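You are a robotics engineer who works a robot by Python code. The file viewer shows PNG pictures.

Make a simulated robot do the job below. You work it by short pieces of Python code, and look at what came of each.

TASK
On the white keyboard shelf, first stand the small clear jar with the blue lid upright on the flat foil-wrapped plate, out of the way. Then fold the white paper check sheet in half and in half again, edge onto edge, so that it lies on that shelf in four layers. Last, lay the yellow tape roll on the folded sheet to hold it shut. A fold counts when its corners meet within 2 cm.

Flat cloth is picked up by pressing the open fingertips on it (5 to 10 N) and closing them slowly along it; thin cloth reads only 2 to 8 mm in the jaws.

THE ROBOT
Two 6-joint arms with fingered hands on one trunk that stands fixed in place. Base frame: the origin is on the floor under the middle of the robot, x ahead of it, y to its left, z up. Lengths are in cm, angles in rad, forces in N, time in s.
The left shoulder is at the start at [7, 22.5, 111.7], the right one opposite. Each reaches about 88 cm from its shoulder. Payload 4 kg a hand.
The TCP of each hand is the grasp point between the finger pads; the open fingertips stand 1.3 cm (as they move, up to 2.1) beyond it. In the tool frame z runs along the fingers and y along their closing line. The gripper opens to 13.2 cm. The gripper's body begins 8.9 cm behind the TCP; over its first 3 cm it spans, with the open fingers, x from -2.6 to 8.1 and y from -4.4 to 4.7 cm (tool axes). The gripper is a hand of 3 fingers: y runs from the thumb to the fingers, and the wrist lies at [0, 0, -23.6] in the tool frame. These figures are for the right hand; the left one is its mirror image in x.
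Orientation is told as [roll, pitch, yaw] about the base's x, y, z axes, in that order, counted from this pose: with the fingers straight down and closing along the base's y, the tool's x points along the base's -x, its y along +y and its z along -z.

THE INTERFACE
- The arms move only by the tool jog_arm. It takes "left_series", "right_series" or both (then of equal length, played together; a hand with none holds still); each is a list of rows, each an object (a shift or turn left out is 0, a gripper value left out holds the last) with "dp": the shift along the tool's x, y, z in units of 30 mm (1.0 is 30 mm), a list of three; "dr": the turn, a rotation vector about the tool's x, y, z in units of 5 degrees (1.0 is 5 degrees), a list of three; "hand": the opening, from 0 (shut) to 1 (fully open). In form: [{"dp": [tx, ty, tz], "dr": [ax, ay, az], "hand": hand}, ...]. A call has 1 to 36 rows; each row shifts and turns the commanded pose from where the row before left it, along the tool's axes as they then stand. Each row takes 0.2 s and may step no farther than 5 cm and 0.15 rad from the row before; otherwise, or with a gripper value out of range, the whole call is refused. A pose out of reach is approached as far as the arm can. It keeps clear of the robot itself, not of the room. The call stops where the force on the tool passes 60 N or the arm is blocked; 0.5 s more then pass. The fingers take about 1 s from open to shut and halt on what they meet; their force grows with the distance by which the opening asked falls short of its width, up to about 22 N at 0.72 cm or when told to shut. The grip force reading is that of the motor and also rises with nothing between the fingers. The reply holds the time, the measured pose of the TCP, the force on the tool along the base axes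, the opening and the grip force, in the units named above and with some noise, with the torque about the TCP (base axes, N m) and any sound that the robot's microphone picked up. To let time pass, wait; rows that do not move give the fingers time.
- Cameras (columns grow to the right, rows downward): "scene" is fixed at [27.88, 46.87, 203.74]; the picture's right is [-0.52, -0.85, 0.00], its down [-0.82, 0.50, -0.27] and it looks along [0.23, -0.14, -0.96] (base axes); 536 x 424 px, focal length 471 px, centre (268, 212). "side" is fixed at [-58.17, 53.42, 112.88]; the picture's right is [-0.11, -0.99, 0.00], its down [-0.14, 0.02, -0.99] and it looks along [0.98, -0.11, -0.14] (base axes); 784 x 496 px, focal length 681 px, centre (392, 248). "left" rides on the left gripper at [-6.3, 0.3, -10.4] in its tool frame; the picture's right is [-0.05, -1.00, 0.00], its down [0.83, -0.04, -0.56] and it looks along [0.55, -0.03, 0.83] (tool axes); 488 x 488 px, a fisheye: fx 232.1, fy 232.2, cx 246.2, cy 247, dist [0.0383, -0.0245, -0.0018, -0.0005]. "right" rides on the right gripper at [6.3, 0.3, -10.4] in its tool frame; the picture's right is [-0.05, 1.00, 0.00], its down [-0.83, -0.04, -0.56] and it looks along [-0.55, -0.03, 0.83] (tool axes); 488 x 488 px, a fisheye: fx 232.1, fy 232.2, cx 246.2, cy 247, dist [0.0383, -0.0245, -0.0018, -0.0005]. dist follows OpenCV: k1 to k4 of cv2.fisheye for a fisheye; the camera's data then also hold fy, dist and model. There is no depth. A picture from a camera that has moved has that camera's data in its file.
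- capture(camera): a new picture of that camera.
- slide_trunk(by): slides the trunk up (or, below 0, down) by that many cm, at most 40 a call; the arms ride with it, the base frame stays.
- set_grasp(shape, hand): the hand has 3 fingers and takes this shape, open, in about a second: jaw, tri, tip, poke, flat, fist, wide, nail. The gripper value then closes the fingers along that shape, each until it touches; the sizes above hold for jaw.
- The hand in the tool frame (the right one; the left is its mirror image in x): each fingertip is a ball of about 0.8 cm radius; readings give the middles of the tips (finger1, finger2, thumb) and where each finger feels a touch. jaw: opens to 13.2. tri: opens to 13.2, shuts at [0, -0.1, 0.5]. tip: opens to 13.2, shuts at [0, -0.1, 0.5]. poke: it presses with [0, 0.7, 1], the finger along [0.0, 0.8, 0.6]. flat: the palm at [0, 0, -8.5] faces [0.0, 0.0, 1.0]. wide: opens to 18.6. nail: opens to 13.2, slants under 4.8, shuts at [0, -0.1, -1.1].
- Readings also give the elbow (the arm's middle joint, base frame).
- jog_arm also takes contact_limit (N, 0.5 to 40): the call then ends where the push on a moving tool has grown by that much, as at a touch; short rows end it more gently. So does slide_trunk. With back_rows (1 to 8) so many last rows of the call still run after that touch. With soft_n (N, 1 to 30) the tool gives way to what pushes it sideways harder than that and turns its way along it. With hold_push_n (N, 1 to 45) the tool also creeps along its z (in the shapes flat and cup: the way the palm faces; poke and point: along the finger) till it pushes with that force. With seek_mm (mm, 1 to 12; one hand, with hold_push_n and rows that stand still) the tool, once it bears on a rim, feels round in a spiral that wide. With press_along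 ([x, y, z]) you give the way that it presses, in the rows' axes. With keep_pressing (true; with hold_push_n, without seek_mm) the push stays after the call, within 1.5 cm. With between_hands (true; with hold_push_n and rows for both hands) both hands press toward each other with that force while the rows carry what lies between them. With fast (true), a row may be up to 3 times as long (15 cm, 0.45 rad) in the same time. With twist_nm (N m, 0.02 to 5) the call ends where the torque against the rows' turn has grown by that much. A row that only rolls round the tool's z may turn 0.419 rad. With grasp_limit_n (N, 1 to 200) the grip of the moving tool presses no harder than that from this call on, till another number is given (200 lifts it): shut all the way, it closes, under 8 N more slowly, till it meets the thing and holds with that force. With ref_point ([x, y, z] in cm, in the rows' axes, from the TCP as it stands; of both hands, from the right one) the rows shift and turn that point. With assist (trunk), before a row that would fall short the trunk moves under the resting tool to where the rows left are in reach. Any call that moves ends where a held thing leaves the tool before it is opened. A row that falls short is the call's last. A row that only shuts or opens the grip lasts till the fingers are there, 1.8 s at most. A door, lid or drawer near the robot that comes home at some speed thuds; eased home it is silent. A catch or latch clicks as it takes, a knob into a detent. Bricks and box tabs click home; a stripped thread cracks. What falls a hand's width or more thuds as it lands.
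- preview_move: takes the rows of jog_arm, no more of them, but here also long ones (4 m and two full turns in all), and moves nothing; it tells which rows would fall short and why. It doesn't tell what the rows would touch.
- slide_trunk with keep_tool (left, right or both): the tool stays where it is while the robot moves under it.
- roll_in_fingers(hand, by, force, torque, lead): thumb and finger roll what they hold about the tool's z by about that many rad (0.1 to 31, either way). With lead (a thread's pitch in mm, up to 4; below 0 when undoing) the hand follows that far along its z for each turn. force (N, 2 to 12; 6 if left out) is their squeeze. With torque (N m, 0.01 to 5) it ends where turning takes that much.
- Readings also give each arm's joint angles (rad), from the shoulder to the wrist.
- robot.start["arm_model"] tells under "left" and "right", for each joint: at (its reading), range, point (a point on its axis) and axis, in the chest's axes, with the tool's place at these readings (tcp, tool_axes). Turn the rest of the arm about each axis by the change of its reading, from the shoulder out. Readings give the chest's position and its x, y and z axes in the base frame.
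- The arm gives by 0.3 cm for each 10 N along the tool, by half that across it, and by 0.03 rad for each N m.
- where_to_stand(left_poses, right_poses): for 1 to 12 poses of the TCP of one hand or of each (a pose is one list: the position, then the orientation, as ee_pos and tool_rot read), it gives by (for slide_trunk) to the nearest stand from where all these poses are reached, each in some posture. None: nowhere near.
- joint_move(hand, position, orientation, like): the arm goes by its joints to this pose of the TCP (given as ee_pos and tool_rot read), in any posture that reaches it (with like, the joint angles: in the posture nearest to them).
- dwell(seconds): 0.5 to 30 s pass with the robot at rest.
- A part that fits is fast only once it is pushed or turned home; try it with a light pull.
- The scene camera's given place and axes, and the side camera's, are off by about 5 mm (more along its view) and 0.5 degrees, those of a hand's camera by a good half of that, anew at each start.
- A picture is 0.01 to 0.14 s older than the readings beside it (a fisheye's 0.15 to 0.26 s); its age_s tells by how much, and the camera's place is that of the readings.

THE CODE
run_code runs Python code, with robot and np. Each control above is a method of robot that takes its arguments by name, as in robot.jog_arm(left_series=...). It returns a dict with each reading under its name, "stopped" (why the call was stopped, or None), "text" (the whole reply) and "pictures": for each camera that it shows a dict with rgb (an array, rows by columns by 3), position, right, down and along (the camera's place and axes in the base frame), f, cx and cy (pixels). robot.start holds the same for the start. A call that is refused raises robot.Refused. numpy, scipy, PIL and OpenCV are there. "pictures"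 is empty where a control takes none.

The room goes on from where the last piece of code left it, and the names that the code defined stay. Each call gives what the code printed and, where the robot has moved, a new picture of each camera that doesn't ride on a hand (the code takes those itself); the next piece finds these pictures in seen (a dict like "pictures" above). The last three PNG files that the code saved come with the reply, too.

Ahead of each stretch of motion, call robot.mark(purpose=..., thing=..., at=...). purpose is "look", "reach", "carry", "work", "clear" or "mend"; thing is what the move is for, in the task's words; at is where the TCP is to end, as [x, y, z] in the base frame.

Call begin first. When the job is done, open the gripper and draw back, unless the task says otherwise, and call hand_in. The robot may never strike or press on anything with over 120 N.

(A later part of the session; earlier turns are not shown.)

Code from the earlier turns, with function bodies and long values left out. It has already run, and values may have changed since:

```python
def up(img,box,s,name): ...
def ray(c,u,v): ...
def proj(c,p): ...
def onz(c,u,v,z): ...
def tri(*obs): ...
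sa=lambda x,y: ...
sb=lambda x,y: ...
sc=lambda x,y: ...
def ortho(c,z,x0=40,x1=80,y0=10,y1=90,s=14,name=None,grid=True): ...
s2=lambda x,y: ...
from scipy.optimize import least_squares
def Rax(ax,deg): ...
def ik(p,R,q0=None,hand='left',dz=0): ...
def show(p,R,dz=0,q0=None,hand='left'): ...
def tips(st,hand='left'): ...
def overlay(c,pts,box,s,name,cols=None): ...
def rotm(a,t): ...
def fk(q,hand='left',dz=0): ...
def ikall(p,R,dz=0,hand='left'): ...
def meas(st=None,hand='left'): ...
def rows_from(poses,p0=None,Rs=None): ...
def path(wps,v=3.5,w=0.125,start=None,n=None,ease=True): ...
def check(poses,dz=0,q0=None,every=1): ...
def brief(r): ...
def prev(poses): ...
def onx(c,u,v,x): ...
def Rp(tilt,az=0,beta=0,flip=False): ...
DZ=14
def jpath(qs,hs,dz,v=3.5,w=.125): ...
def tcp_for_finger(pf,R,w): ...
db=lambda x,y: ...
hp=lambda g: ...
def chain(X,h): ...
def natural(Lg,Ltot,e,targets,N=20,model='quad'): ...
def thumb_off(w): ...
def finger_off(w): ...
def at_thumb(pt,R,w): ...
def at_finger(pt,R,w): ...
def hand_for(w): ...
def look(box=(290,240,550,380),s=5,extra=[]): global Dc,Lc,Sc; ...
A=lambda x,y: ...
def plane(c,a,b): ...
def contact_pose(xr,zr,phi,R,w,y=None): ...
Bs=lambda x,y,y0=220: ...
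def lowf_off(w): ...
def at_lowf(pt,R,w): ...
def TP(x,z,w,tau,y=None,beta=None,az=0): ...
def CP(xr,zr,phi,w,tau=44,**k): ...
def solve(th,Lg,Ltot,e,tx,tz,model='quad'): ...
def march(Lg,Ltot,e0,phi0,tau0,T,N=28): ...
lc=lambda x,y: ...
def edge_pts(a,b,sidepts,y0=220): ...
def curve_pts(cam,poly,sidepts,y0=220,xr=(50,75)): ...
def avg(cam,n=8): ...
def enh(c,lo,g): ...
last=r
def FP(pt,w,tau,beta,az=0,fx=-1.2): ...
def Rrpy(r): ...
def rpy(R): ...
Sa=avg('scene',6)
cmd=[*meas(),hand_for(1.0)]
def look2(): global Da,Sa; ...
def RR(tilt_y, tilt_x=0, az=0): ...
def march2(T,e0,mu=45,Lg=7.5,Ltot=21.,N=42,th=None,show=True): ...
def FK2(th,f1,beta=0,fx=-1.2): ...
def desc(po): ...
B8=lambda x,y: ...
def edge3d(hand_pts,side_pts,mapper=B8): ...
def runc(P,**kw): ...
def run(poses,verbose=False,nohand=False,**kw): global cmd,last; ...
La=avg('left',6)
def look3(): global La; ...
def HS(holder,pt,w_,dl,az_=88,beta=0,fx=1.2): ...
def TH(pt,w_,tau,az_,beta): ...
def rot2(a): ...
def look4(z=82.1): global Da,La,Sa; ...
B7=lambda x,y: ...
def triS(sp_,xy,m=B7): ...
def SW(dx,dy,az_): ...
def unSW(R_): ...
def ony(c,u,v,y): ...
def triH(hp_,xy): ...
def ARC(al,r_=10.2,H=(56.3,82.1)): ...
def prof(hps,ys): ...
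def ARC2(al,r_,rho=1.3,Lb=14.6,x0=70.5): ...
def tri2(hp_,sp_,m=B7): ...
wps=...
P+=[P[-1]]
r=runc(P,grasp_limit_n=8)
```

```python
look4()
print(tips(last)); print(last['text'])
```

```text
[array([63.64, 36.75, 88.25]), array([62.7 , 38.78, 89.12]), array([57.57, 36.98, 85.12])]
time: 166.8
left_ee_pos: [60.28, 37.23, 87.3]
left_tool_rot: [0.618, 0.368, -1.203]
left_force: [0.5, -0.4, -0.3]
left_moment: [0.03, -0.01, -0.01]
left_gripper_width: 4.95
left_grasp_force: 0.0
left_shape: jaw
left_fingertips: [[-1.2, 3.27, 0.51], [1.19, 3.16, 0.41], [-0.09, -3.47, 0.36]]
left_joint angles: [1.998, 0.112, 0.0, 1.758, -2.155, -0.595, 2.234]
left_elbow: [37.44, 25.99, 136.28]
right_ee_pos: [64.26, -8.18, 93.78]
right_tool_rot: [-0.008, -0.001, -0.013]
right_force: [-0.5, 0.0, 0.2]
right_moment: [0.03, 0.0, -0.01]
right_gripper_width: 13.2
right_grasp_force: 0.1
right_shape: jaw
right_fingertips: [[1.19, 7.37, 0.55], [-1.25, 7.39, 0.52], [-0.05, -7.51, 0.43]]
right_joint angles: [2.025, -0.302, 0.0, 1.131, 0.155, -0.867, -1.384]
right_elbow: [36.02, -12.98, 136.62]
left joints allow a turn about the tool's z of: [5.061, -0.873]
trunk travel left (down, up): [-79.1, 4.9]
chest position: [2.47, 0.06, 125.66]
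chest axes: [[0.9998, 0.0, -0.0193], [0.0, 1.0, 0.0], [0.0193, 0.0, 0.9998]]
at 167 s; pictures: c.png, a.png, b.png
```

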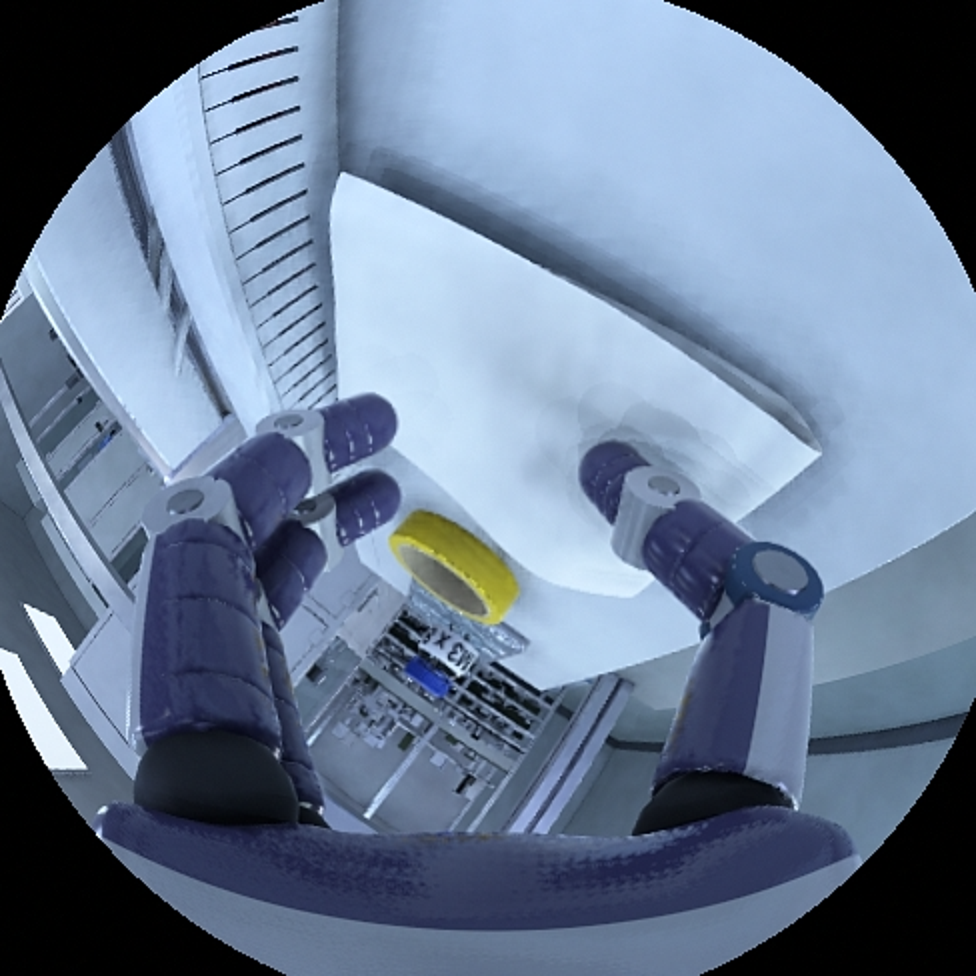

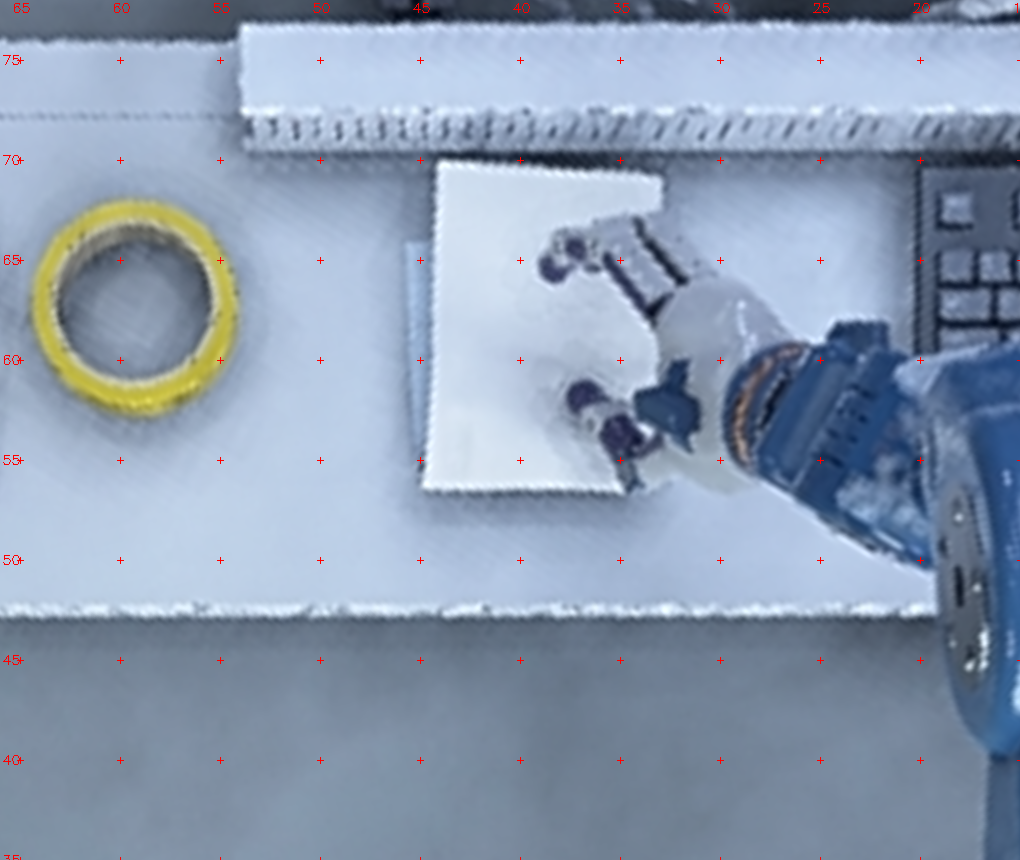

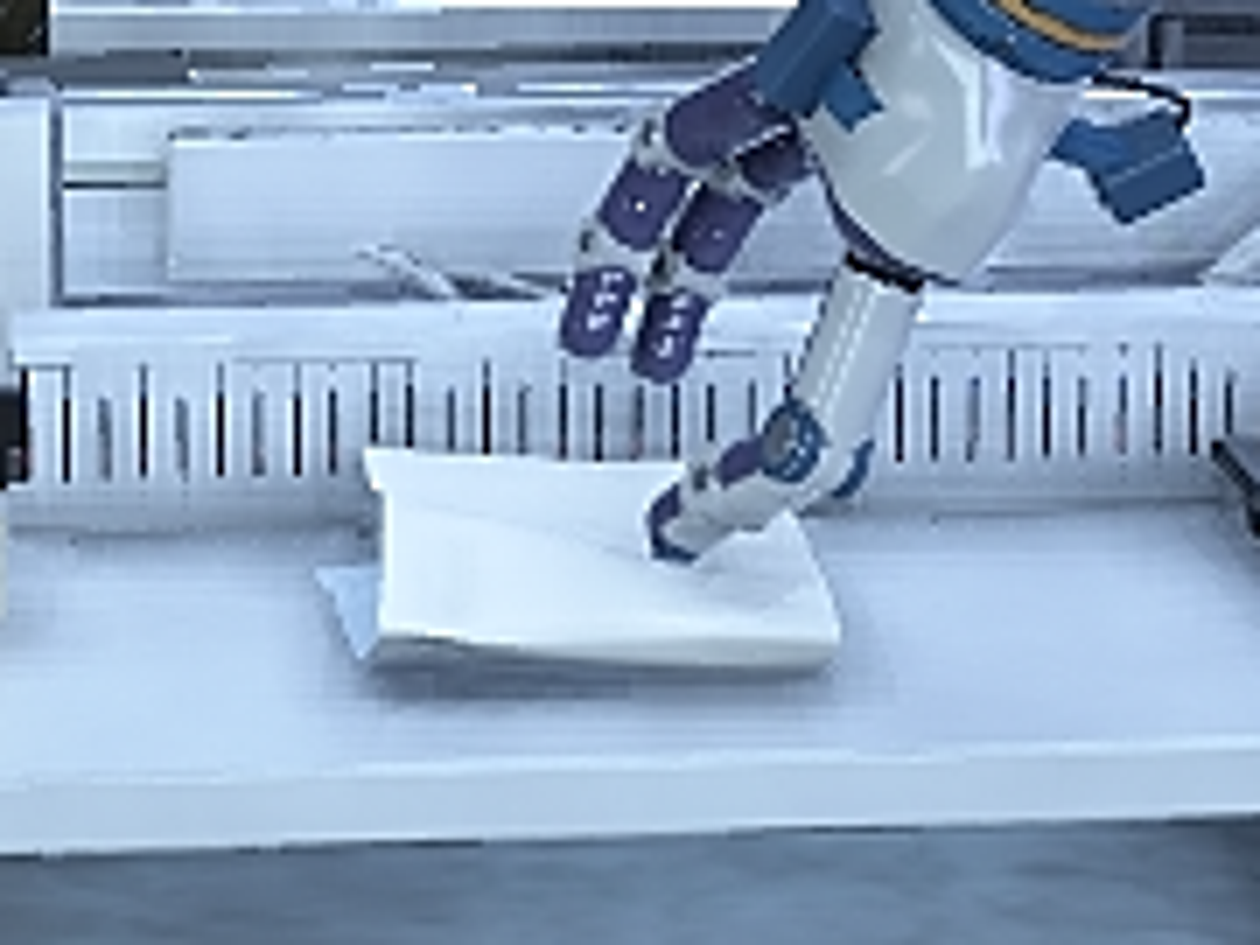

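```python
print(desc(cmd))
w1=TP(57.7,85.0,5.2,15,y=37.1,beta=22,az=5)
w2=TP(57.7,85.0,5.3,2,y=37.3,beta=12,az=3)
w3=TP(57.7,85.1,5.3,-7,y=37.5,beta=4,az=2)
for w_ in (w1,w2,w3): print(desc(w_))
P=path([w1,w2,w3],v=2,w=.1)
check(P,DZ)
```

```text
w 5.00 th [57.7 37.  84.9] f1 [63.73 36.69 88.05] f2 [62.91 38.78 88.9 ] rpy [ 35.6  20.8 -68.7]
w 5.20 th [57.7 37.1 85. ] f1 [64.57 36.62 86.26] f2 [64.15 38.82 87.13] rpy [ 16.1  21.2 -79. ]
w 5.30 th [57.7 37.3 85. ] f1 [64.76 36.52 84.9 ] f2 [64.62 38.86 85.4 ] rpy [  2.   12.  -86.6]
w 5.30 th [57.7 37.5 85.1] f1 [64.66 36.55 84.06] f2 [64.6  38.95 84.23] rpy [ -7.    4.  -88.5]
0 [60.46 37.17 86.98] q [ 2.    0.12  1.75 -2.12 -0.57  2.18] dq 0.05 e 0.00 elb [ 40.  26. 136.] wr [ 51.  26. 105.]
1 [60.62 37.18 86.81] q [ 2.01  0.13  1.71 -1.98 -0.51  2.  ] dq 0.18 e 0.00 elb [ 40.  27. 136.] wr [ 52.  26. 106.]
2 [60.8  37.2  86.59] q [ 2.01  0.14  1.65 -1.73 -0.46  1.7 ] dq 0.30 e 0.00 elb [ 40.  27. 136.] wr [ 54.  27. 107.]
3 [60.95 37.23 86.37] q [ 2.    0.15  1.58 -1.44 -0.44  1.36] dq 0.34 e 0.00 elb [ 40.  27. 135.] wr [ 55.  28. 107.]
4 [61.06 37.26 86.14] q [ 1.99  0.17  1.51 -1.15 -0.44  1.03] dq 0.33 e 0.00 elb [ 40.  28. 135.] wr [ 57.  29. 108.]
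5 [61.15 37.31 85.9 ] q [ 1.97  0.19  1.45 -0.89 -0.47  0.71] dq 0.32 e 0.00 elb [ 40.  29. 135.] wr [ 58.  30. 108.]
6 [61.22 37.36 85.66] q [ 1.95  0.22  1.37 -0.65 -0.53  0.43] dq 0.28 e 0.00 elb [ 40.  29. 134.] wr [ 60.  31. 108.]
7 [61.26 37.42 85.44] q [ 1.92  0.24  1.28 -0.47 -0.61  0.21] dq 0.22 e 0.00 elb [ 40.  30. 133.] wr [ 61.  33. 109.]
8 [61.28 37.5  85.24] q [ 1.88  0.25  1.17 -0.32 -0.73  0.05] dq 0.17 e 0.00 elb [ 41.  31. 131.] wr [ 63.  34. 109.]
9 [61.29 37.57 85.1 ] q [ 1.84  0.26  1.08 -0.24 -0.82 -0.05] dq 0.10 e 0.00 elb [ 41.  31. 130.] wr [ 64.  36. 109.]
10 [61.29 37.6  85.04] q [ 1.81  0.27  1.03 -0.2  -0.87 -0.09] dq 0.05 e 0.00 elb [ 41.  31. 129.] wr [ 64.  36. 108.]
at 167 s; pictures: none, as the robot has not moved
```

```python
robot.mark(purpose='mend',thing='white paper check sheet (second fold off centre)',at=[round(float(v),1) for v in w3[0]])
r=runc(P,grasp_limit_n=1)
print(tips(last), last['left_force'])
look4()
```

```text
t 169.4 stopped None pos [61.21, 37.52, 85.22] rot [-0.13, 0.069, -1.55] F [1.1, -0.8, 0.4] w 5.27 grip 0.0 q [1.803, 0.264, 0.0, 1.005, -0.194, -0.892, -0.096]
[array([64.56, 36.43, 84.22]), array([64.54, 38.83, 84.38]), array([57.67, 37.43, 85.34])] [1.1, -0.8, 0.4]
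at 169 s; pictures: scene, side, c.png, a.png, b.png
```

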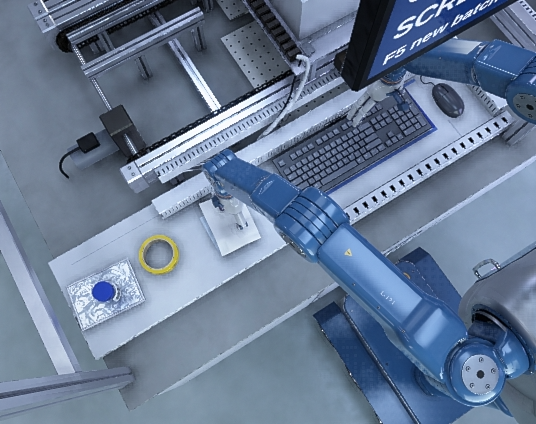

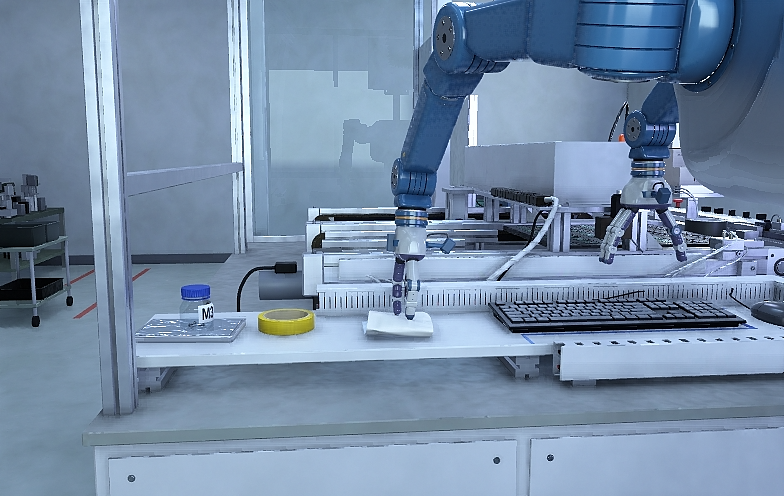

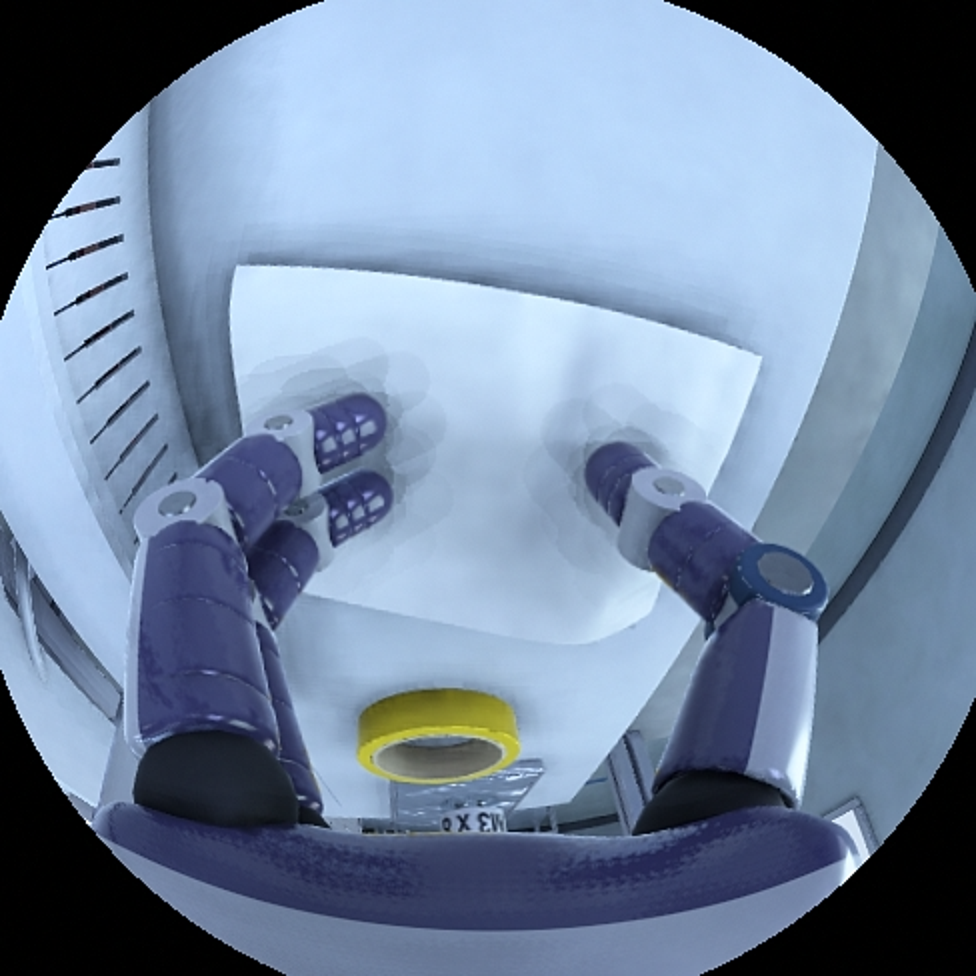

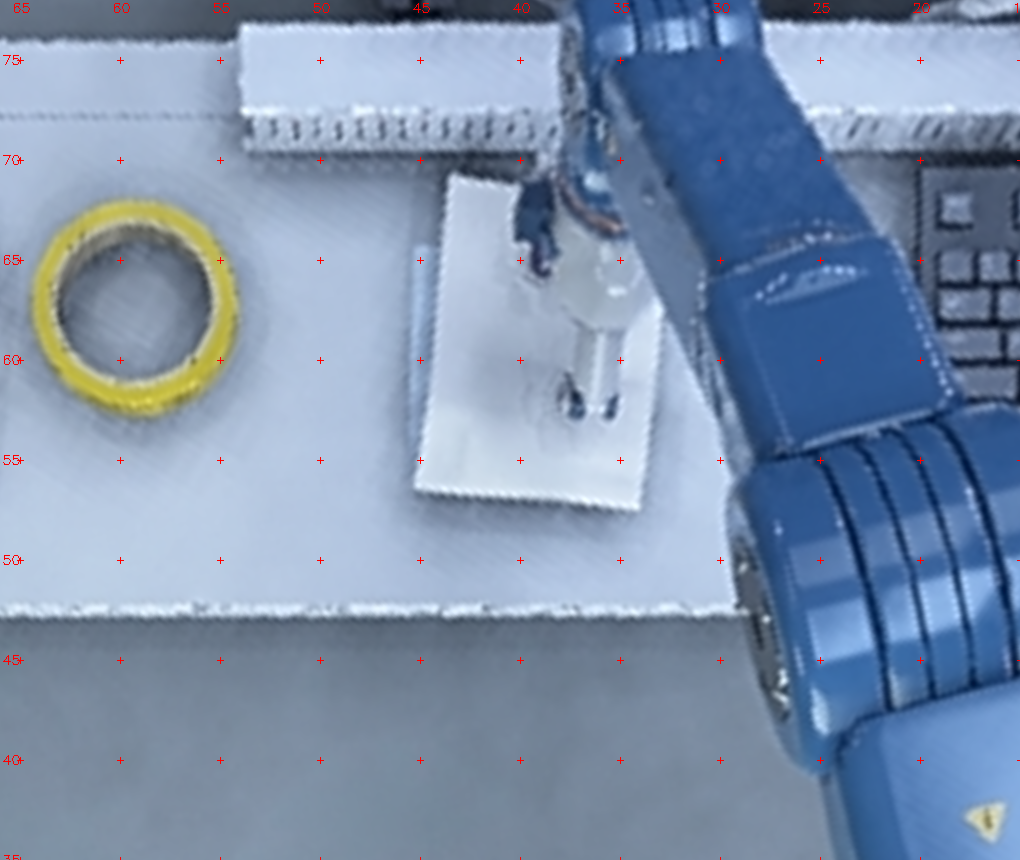

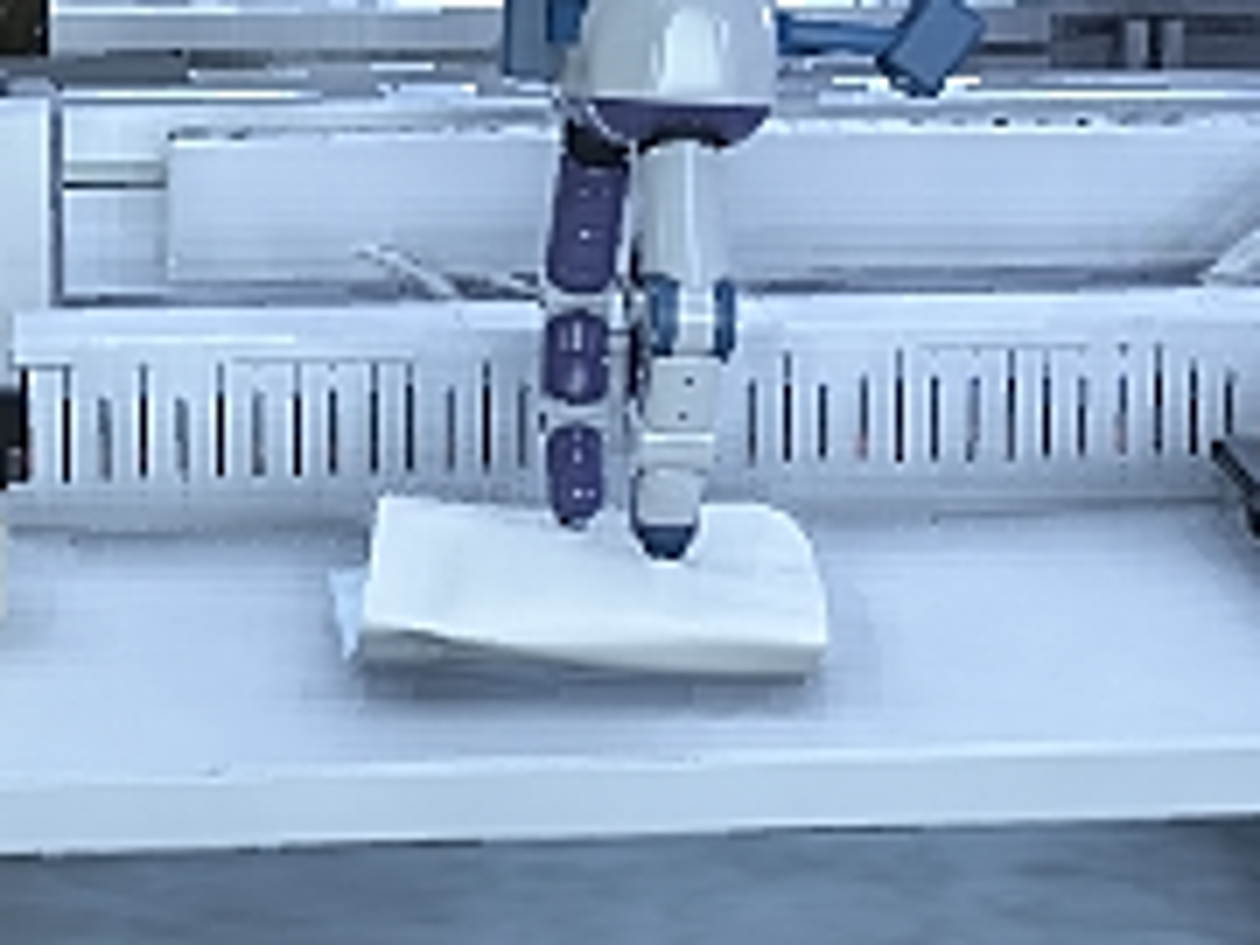

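```python
fm=np.array([64.62,37.72,84.15])
def FM(w,thz,beta=4,az=2,f=None):
    f=fm if f is None else np.array(f,float)
    tau=least_squares(lambda a:[(FP(f,w,a[0],beta,az,0)[0]+Rp(a[0],az,beta)@thumb_off(w))[2]-thz],[0.]).x[0]
    return FP(f,w,tau,beta,az,0)
W=[FM(5.6,85.8),FM(8,85.9),FM(10.4,85.3),FM(11.5,84.4),FM(11.5,83.1)]
for w_ in W: print(desc(w_))
P=path(W,v=.55,w=.06)
print(len(P)); check(P,DZ,every=2)
print([round(p[2]*13.2,1) for p in P])
```

```text
w 5.60 th [57.51 37.46 85.8 ] f1 [64.64 36.52 84.07] f2 [64.6  38.92 84.23] rpy [-12.3   3.9 -88.9]
w 8.00 th [55.08 37.38 85.9 ] f1 [64.65 36.52 84.07] f2 [64.59 38.92 84.23] rpy [ -9.8   3.9 -88.7]
w 10.40 th [52.58 37.29 85.3 ] f1 [64.65 36.52 84.07] f2 [64.59 38.92 84.23] rpy [ -5.    4.  -88.3]
w 11.50 th [51.43 37.25 84.4 ] f1 [64.66 36.52 84.07] f2 [64.58 38.92 84.23] rpy [ -0.7   4.  -88. ]
w 11.50 th [51.47 37.25 83.1 ] f1 [64.67 36.52 84.07] f2 [64.57 38.92 84.23] rpy [  5.    4.  -87.7]
12
0 [61.29 37.59 85.14] q [ 1.8   0.26  1.   -0.2  -0.91 -0.09] dq 0.01 e 0.00 elb [ 41.  31. 129.] wr [ 65.  36. 108.]
2 [61.15 37.56 85.4 ] q [ 1.75  0.25  0.89 -0.18 -1.03 -0.11] dq 0.05 e 0.00 elb [ 41.  31. 128.] wr [ 66.  36. 108.]
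4 [60.04 37.53 85.44] q [ 1.82  0.27  1.04 -0.21 -0.92 -0.09] dq 0.08 e 0.00 elb [ 41.  31. 130.] wr [ 64.  36. 109.]
6 [59.05 37.49 85.27] q [ 1.89  0.29  1.2  -0.26 -0.77 -0.05] dq 0.08 e 0.00 elb [ 40.  32. 132.] wr [ 62.  36. 109.]
8 [58.14 37.46 84.79] q [ 1.95  0.32  1.36 -0.34 -0.59  0.02] dq 0.10 e 0.00 elb [ 39.  33. 134.] wr [ 59.  36. 108.]
10 [58.08 37.46 84.19] q [ 1.98  0.35  1.46 -0.44 -0.43  0.1 ] dq 0.07 e 0.00 elb [ 39.  34. 134.] wr [ 57.  36. 108.]
11 [58.08 37.46 84.06] q [ 1.98  0.35  1.48 -0.46 -0.4   0.12] dq 0.03 e 0.00 elb [ 39.  34. 134.] wr [ 56.  36. 108.]
[5.3, 5.4, 5.8, 6.8, 7.9, 8.8, 9.8, 10.6, 11.4, 11.5, 11.5, 11.5]
at 169 s; pictures: none, as the robot has not moved
```

```python
P=path(W[:3]+[FM(11.5,84.8)],v=.5,w=.06)
r=runc(P,grasp_limit_n=1)
print(tips(last), last['left_force'])
look4()
```

```text
t 171.8 stopped None pos [57.92, 37.4, 85.09] rot [-0.043, 0.066, -1.534] F [0.5, 0.1, 0.1] w 11.38 grip 0.1 q [1.943, 0.318, 0.0, 1.326, -0.316, -0.63, 0.0]
[array([64.45, 36.49, 84.23]), array([64.35, 38.87, 84.46]), array([51.25, 37.2 , 85.01])] [0.5, 0.1, 0.1]
at 172 s; pictures: scene, side, c.png, a.png, b.png
```

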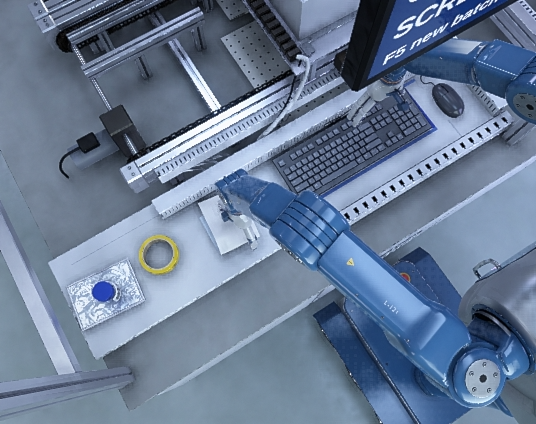

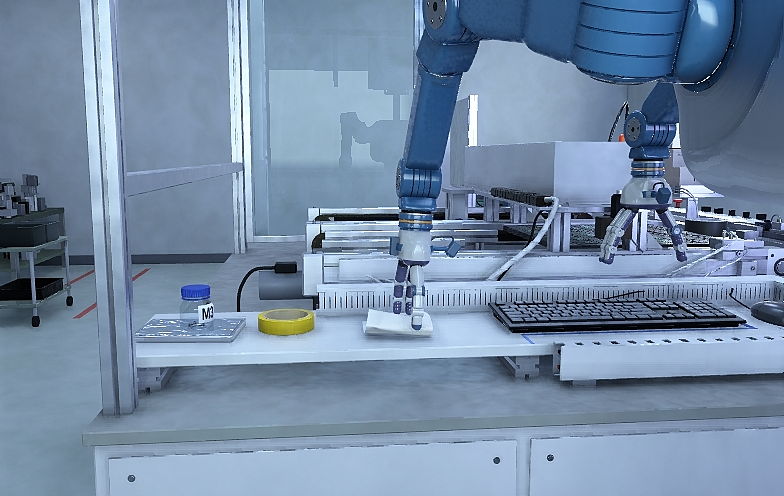

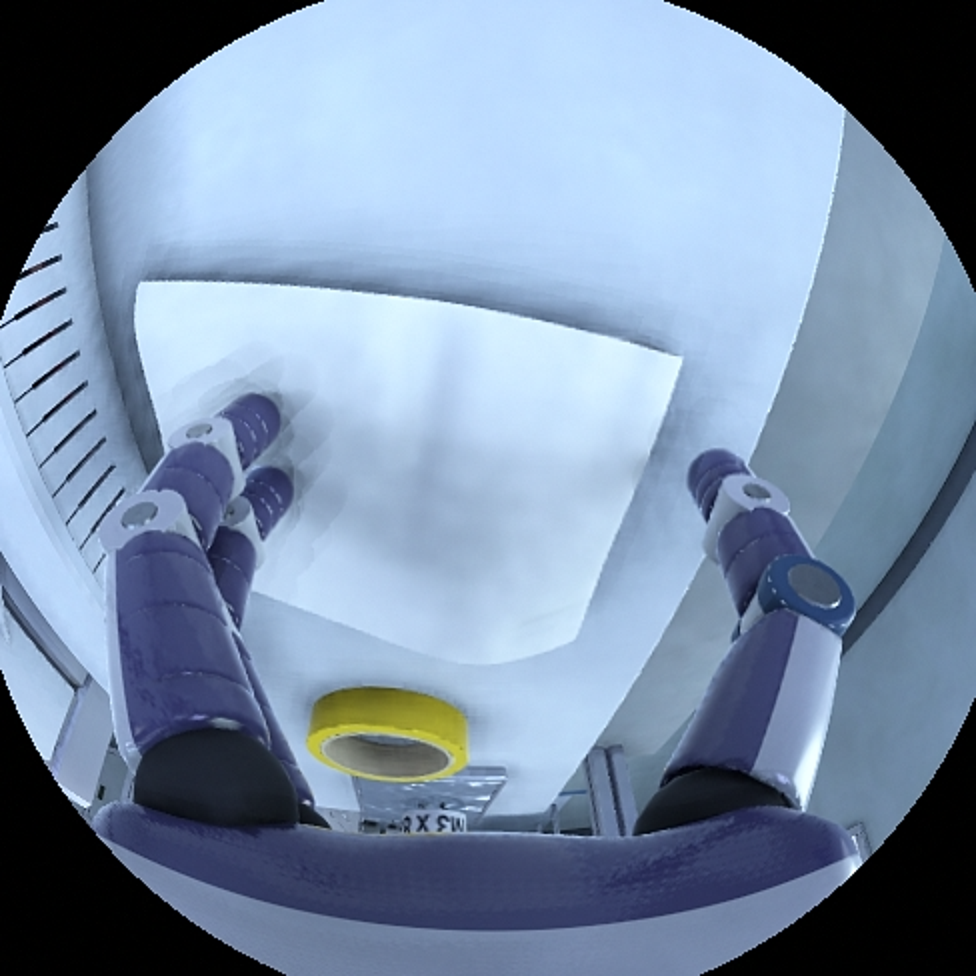

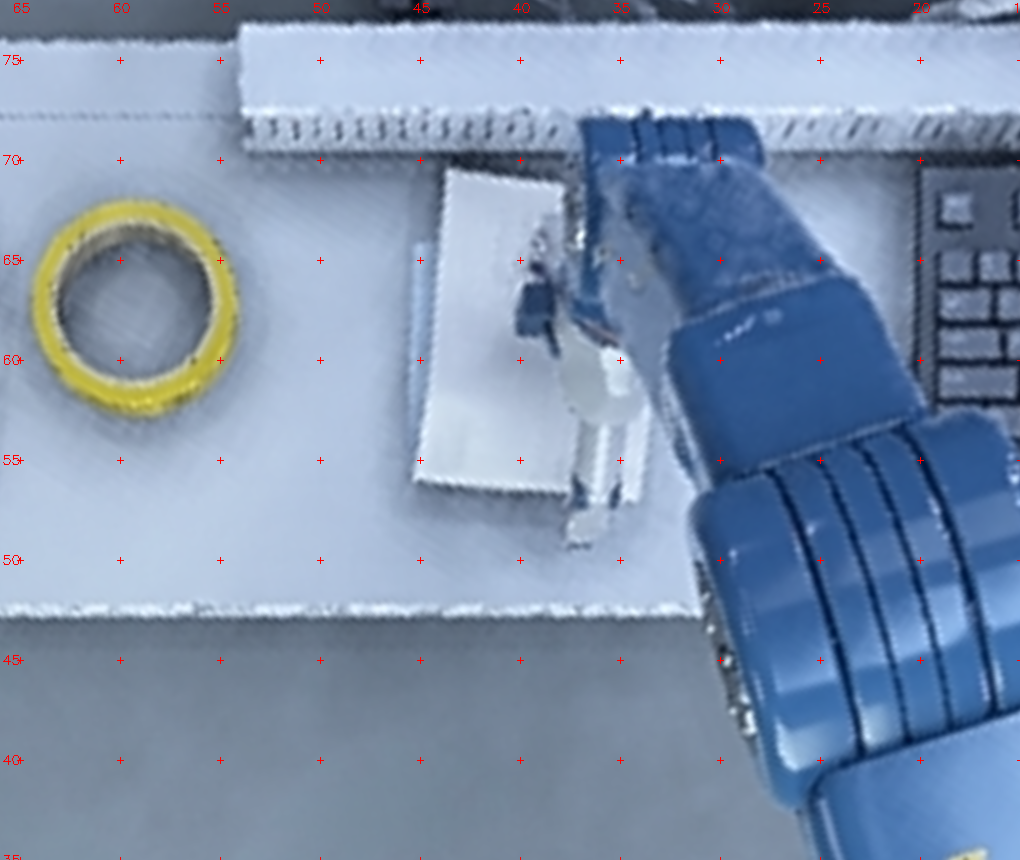

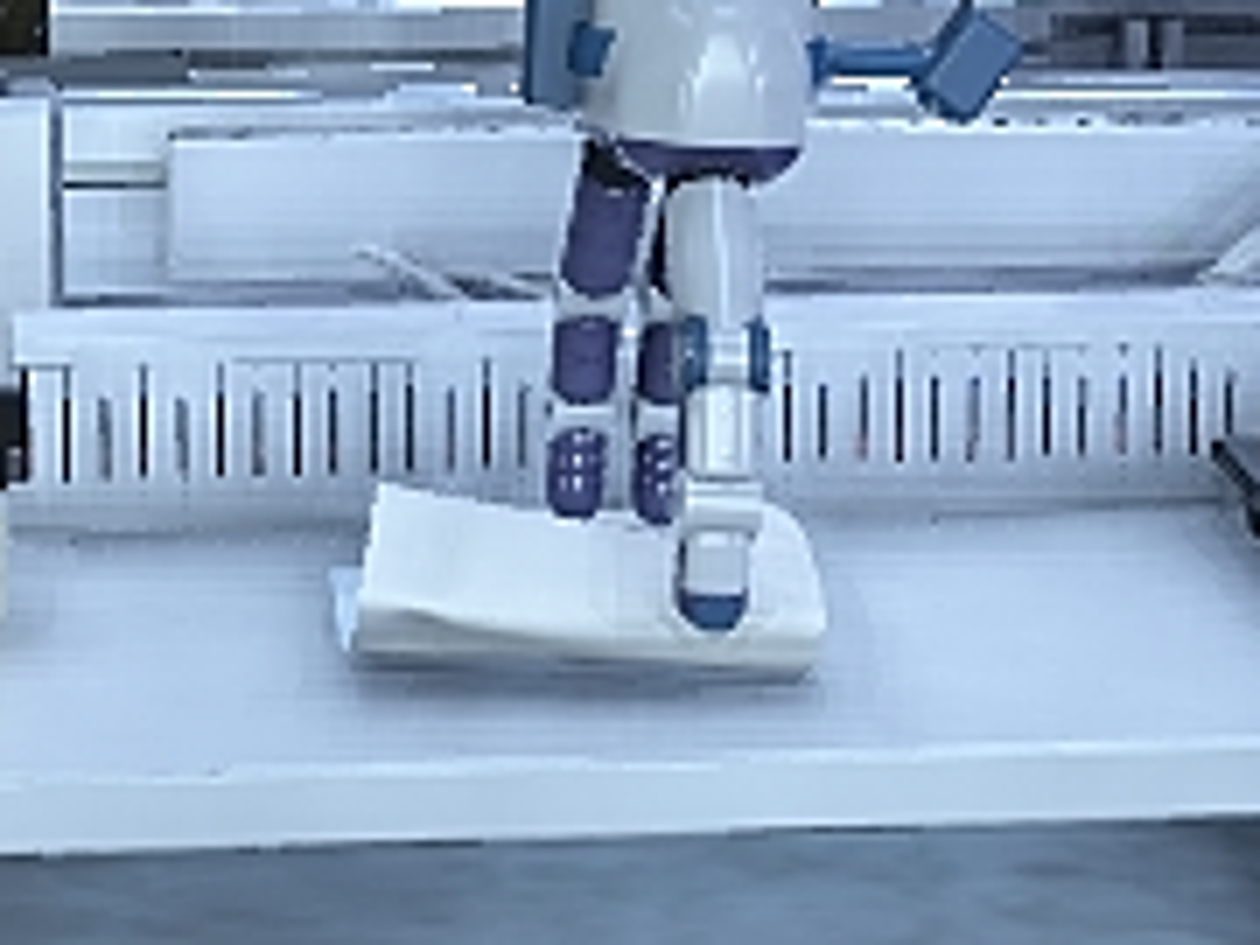

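```python
o2=lambda px,py:(78-py/20,66-px/20)
print('flap far left',triS((379,486),o2(448,170)))
print('base far left',triS((331,571),o2(412,243)))
print('bend left',triH((577,640),o2(415,481)), triS((357,660),o2(415,481)))
print('bend right',triH((682,357),o2(637,502)))
for z_ in (82.3,82.8,83.3): print('flap far right',z_,onz(*lc(139,282),z_))
for px in [(57,195),(90,200),(100,300),(120,380)]: print('wall foot',onz(*lc(*px),82.0))
p_,R_=meas(last)
for px in [(255,415),(197,430),(138,513),(178,432),(103,530)]:
    o_,d_=ray(*lc(*px)); ot=R_.T@(o_-p_); dt=R_.T@d_
    print(px,[ (ot+dt*(xx-ot[0])/dt[0]).round(2) for xx in (-1.2,-2.0)])
```

```text
flap far left (array([69.19, 43.64, 83.61]), np.float64(0.09))
base far left (array([66.07, 45.4 , 82.05]), np.float64(0.31))
bend left (array([53.76, 45.35, 84.59]), np.float64(0.15)) (array([53.99, 45.26, 82.84]), np.float64(0.04))
bend right (array([52.77, 34.16, 83.35]), np.float64(0.14))
flap far right 82.3 [68.92 32.62 82.3 ]
flap far right 82.8 [68.52 32.54 82.8 ]
flap far right 83.3 [68.12 32.45 83.3 ]
wall foot [72.77 28.86 82.  ]
wall foot [71.02 29.53 82.  ]
wall foot [71.07 33.04 82.  ]
wall foot [70.95 36.04 82.  ]
(255, 415) [array([-1.2 ,  6.72,  0.97]), array([-2.  ,  5.71, -0.79])]
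(197, 430) [array([-1.2 ,  8.18,  0.02]), array([-2.  ,  6.94, -1.59])]
(138, 513) [array([-1.2 ,  7.47, -3.84]), array([-2.  ,  6.34, -4.85])]
(178, 432) [array([-1.2 ,  8.8 , -0.09]), array([-2.  ,  7.46, -1.68])]
(103, 530) [array([-1.2 ,  8.06, -4.51]), array([-2.  ,  6.84, -5.41])]
at 172 s; pictures: none, as the robot has not moved
```

```python
W=[FM(11.3,83.7,f=(64.9,37.72,84.1)),FM(10.8,83.0,f=(65.5,37.75,84.0),az=2.5),FM(10.8,83.0,f=(66.1,37.8,84.0),az=3)]
for w_ in W: print(desc(w_))
P=path(W,v=.4,w=.04); print(len(P)); check(P,DZ,every=3)
r=runc(P,grasp_limit_n=1)
print(tips(last), last['left_force'])
look4()
```

```text
w 11.30 th [51.91 37.26 83.7 ] f1 [64.94 36.52 84.02] f2 [64.86 38.92 84.18] rpy [  2.2   4.  -87.8]
w 10.80 th [53.05 37.2  83.  ] f1 [65.56 36.55 83.92] f2 [65.44 38.95 84.08] rpy [  5.1   4.  -87.1]
w 10.80 th [53.66 37.14 83.  ] f1 [66.17 36.6  83.92] f2 [66.03 39.   84.08] rpy [  5.1   4.  -86.6]
8
0 [58.15 37.46 84.79] q [ 1.95  0.32  1.35 -0.34 -0.6   0.01] dq 0.03 e 0.00 elb [ 39.  33. 133.] wr [ 59.  36. 108.]
3 [58.75 37.46 84.12] q [ 1.96  0.34  1.41 -0.39 -0.46  0.07] dq 0.03 e 0.00 elb [ 39.  33. 134.] wr [ 57.  36. 108.]
6 [59.78 37.44 83.93] q [ 1.95  0.33  1.39 -0.38 -0.44  0.07] dq 0.01 e 0.00 elb [ 39.  33. 133.] wr [ 58.  36. 107.]
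7 [59.91 37.44 83.93] q [ 1.94  0.33  1.38 -0.37 -0.45  0.07] dq 0.01 e 0.00 elb [ 39.  33. 133.] wr [ 58.  36. 107.]
t 173.6 stopped None pos [59.7, 37.59, 84.04] rot [0.084, 0.067, -1.513] F [0.8, 0.9, 1.0] w 11.02 grip 0.6 q [1.937, 0.326, 0.0, 1.367, -0.349, -0.461, 0.052]
[array([66.05, 36.78, 83.87]), array([65.92, 39.13, 83.99]), array([53.49, 37.29, 83.07])] [0.8, 0.9, 1.0]
at 174 s; pictures: scene, side, c.png, a.png, b.png
```

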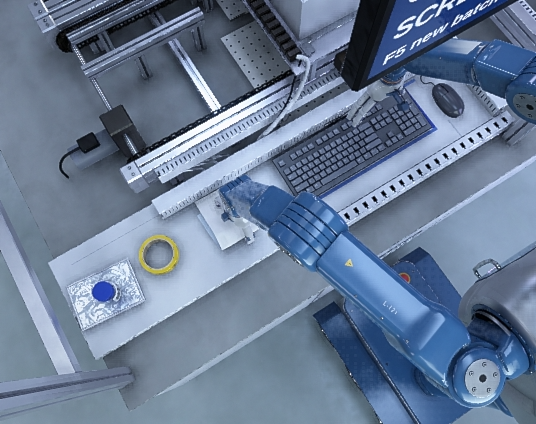

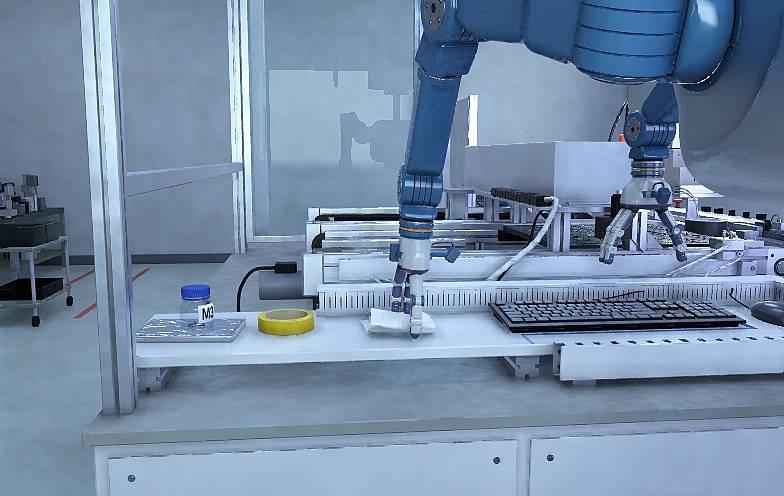

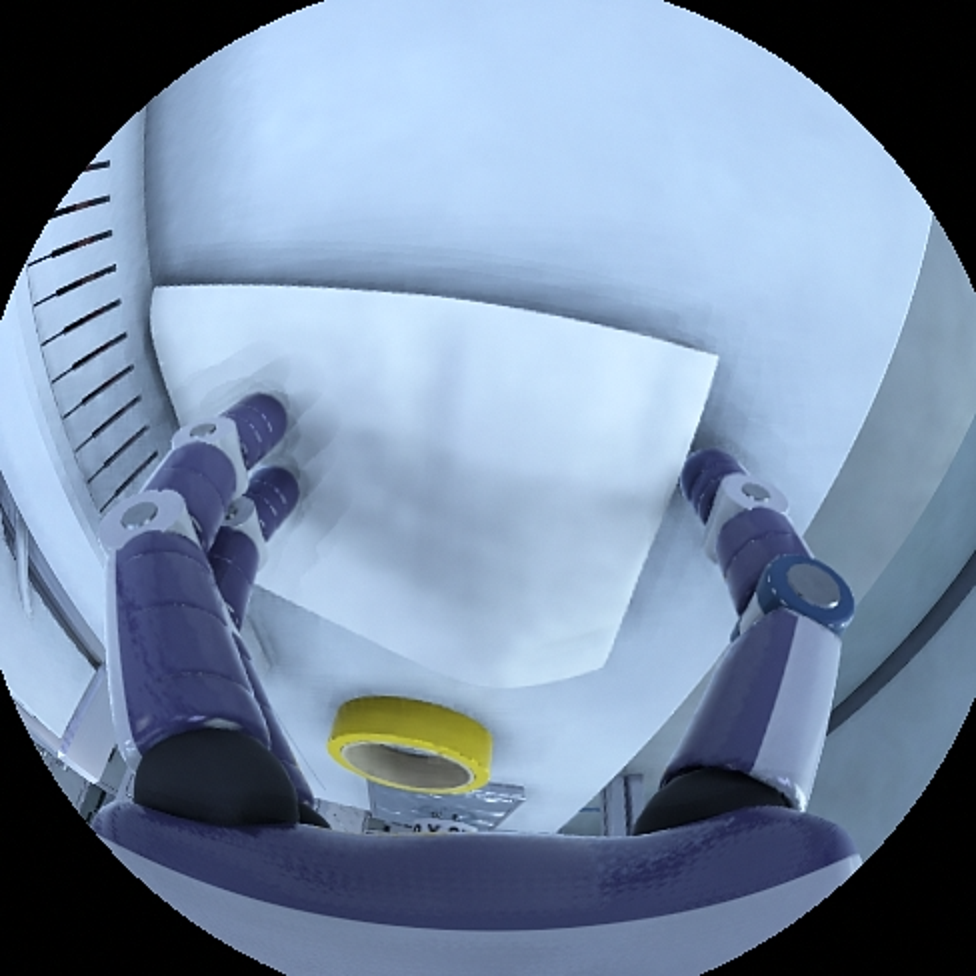

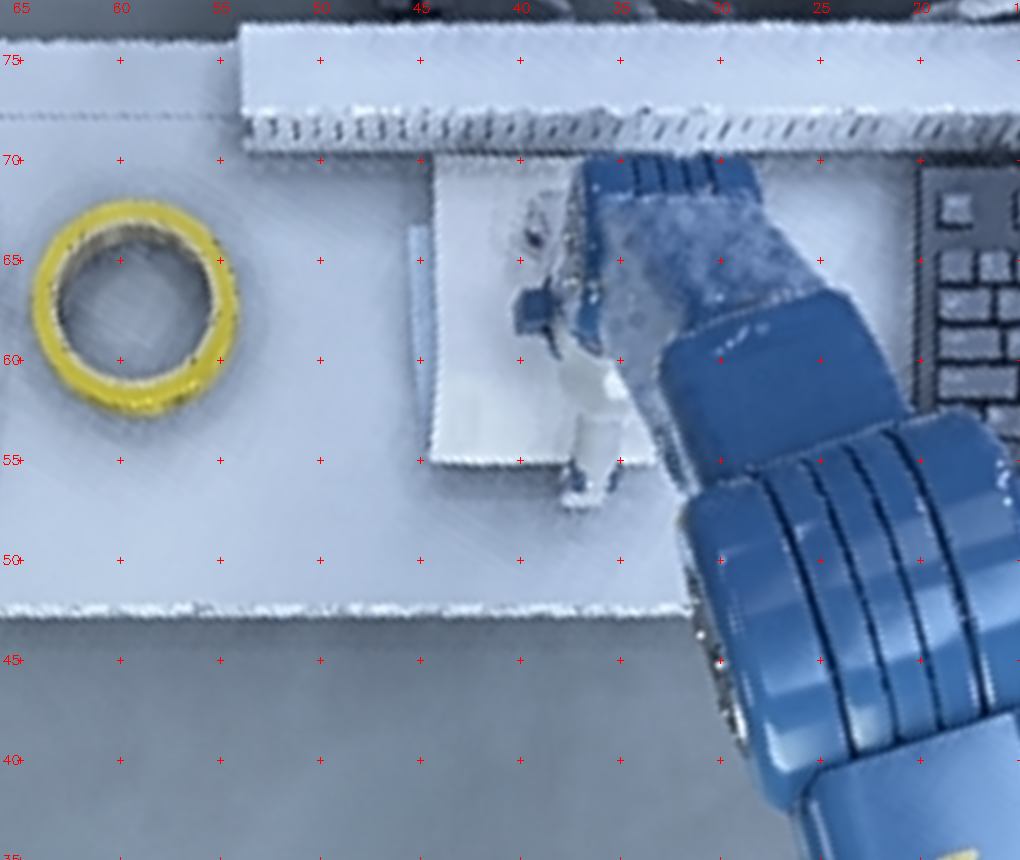

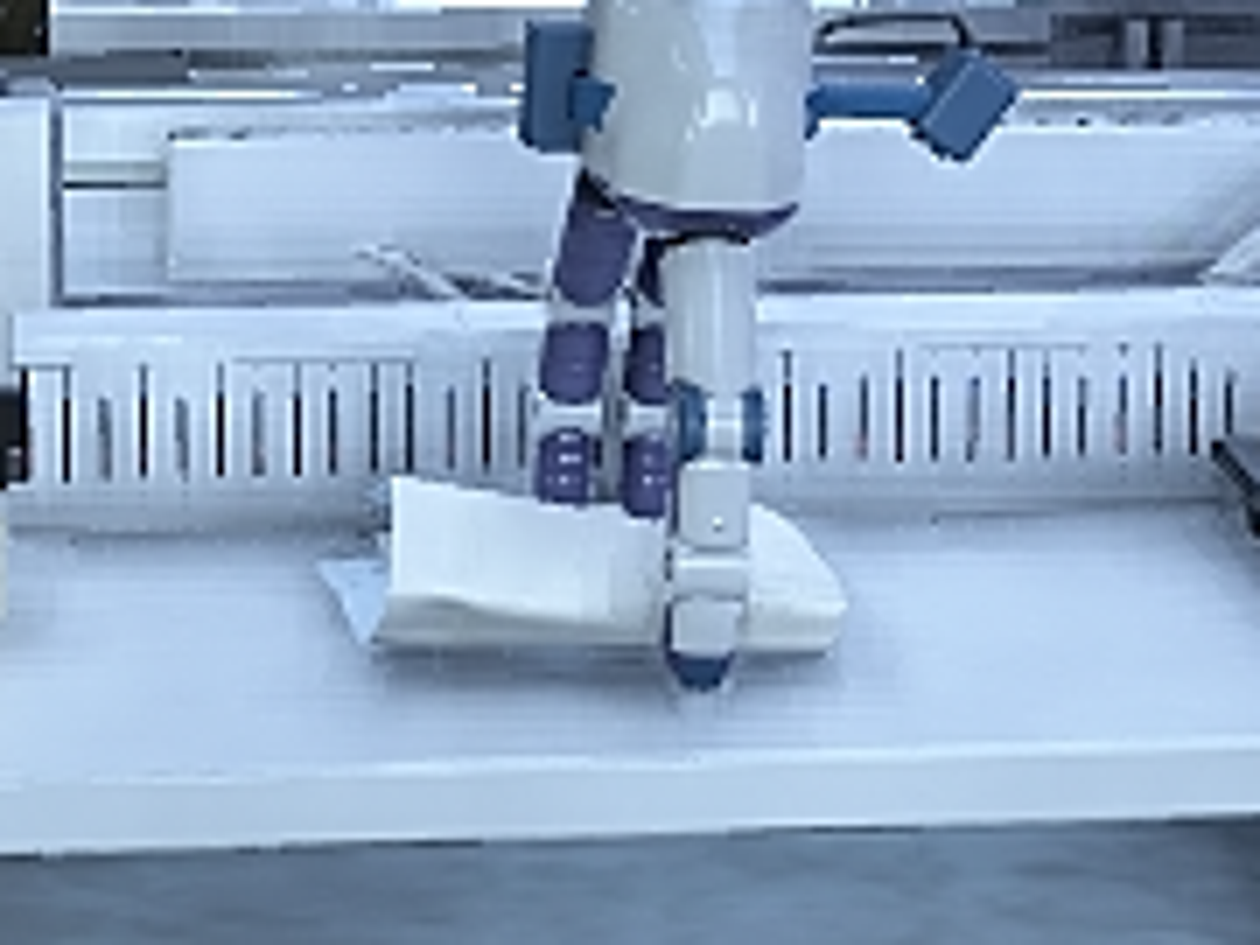

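```python
W=[TP(55.2,83.0,9.8,5.3,y=37.2,beta=4,az=3.5)]
for w_ in W: print(desc(w_))
P=path(W,n=6); print(len(P))
r=runc(P,grasp_limit_n=1.5)
print(tips(last), last['left_force']); print(r['text'].splitlines()[-1])
look4()
```

```text
w 9.80 th [55.2 37.2 83. ] f1 [66.72 36.71 83.88] f2 [66.56 39.1  84.05] rpy [  5.3   4.  -86.1]
6
t 175.3 stopped None pos [60.71, 37.62, 83.95] rot [0.087, 0.068, -1.506] F [-0.9, 0.3, -0.4] w 10.25 grip 1.4 q [1.916, 0.314, 0.0, 1.318, -0.316, -0.483, 0.035]
[array([66.7 , 36.86, 83.86]), array([66.55, 39.19, 84.09]), array([54.74, 37.32, 83.01])] [-0.9, 0.3, -0.4]
chest axes: [[0.9998, 0.0, -0.0193], [0.0, 1.0, -0.0001], [0.0193, 0.0001, 0.9998]]
at 175 s; pictures: scene, side, c.png, a.png, b.png
```

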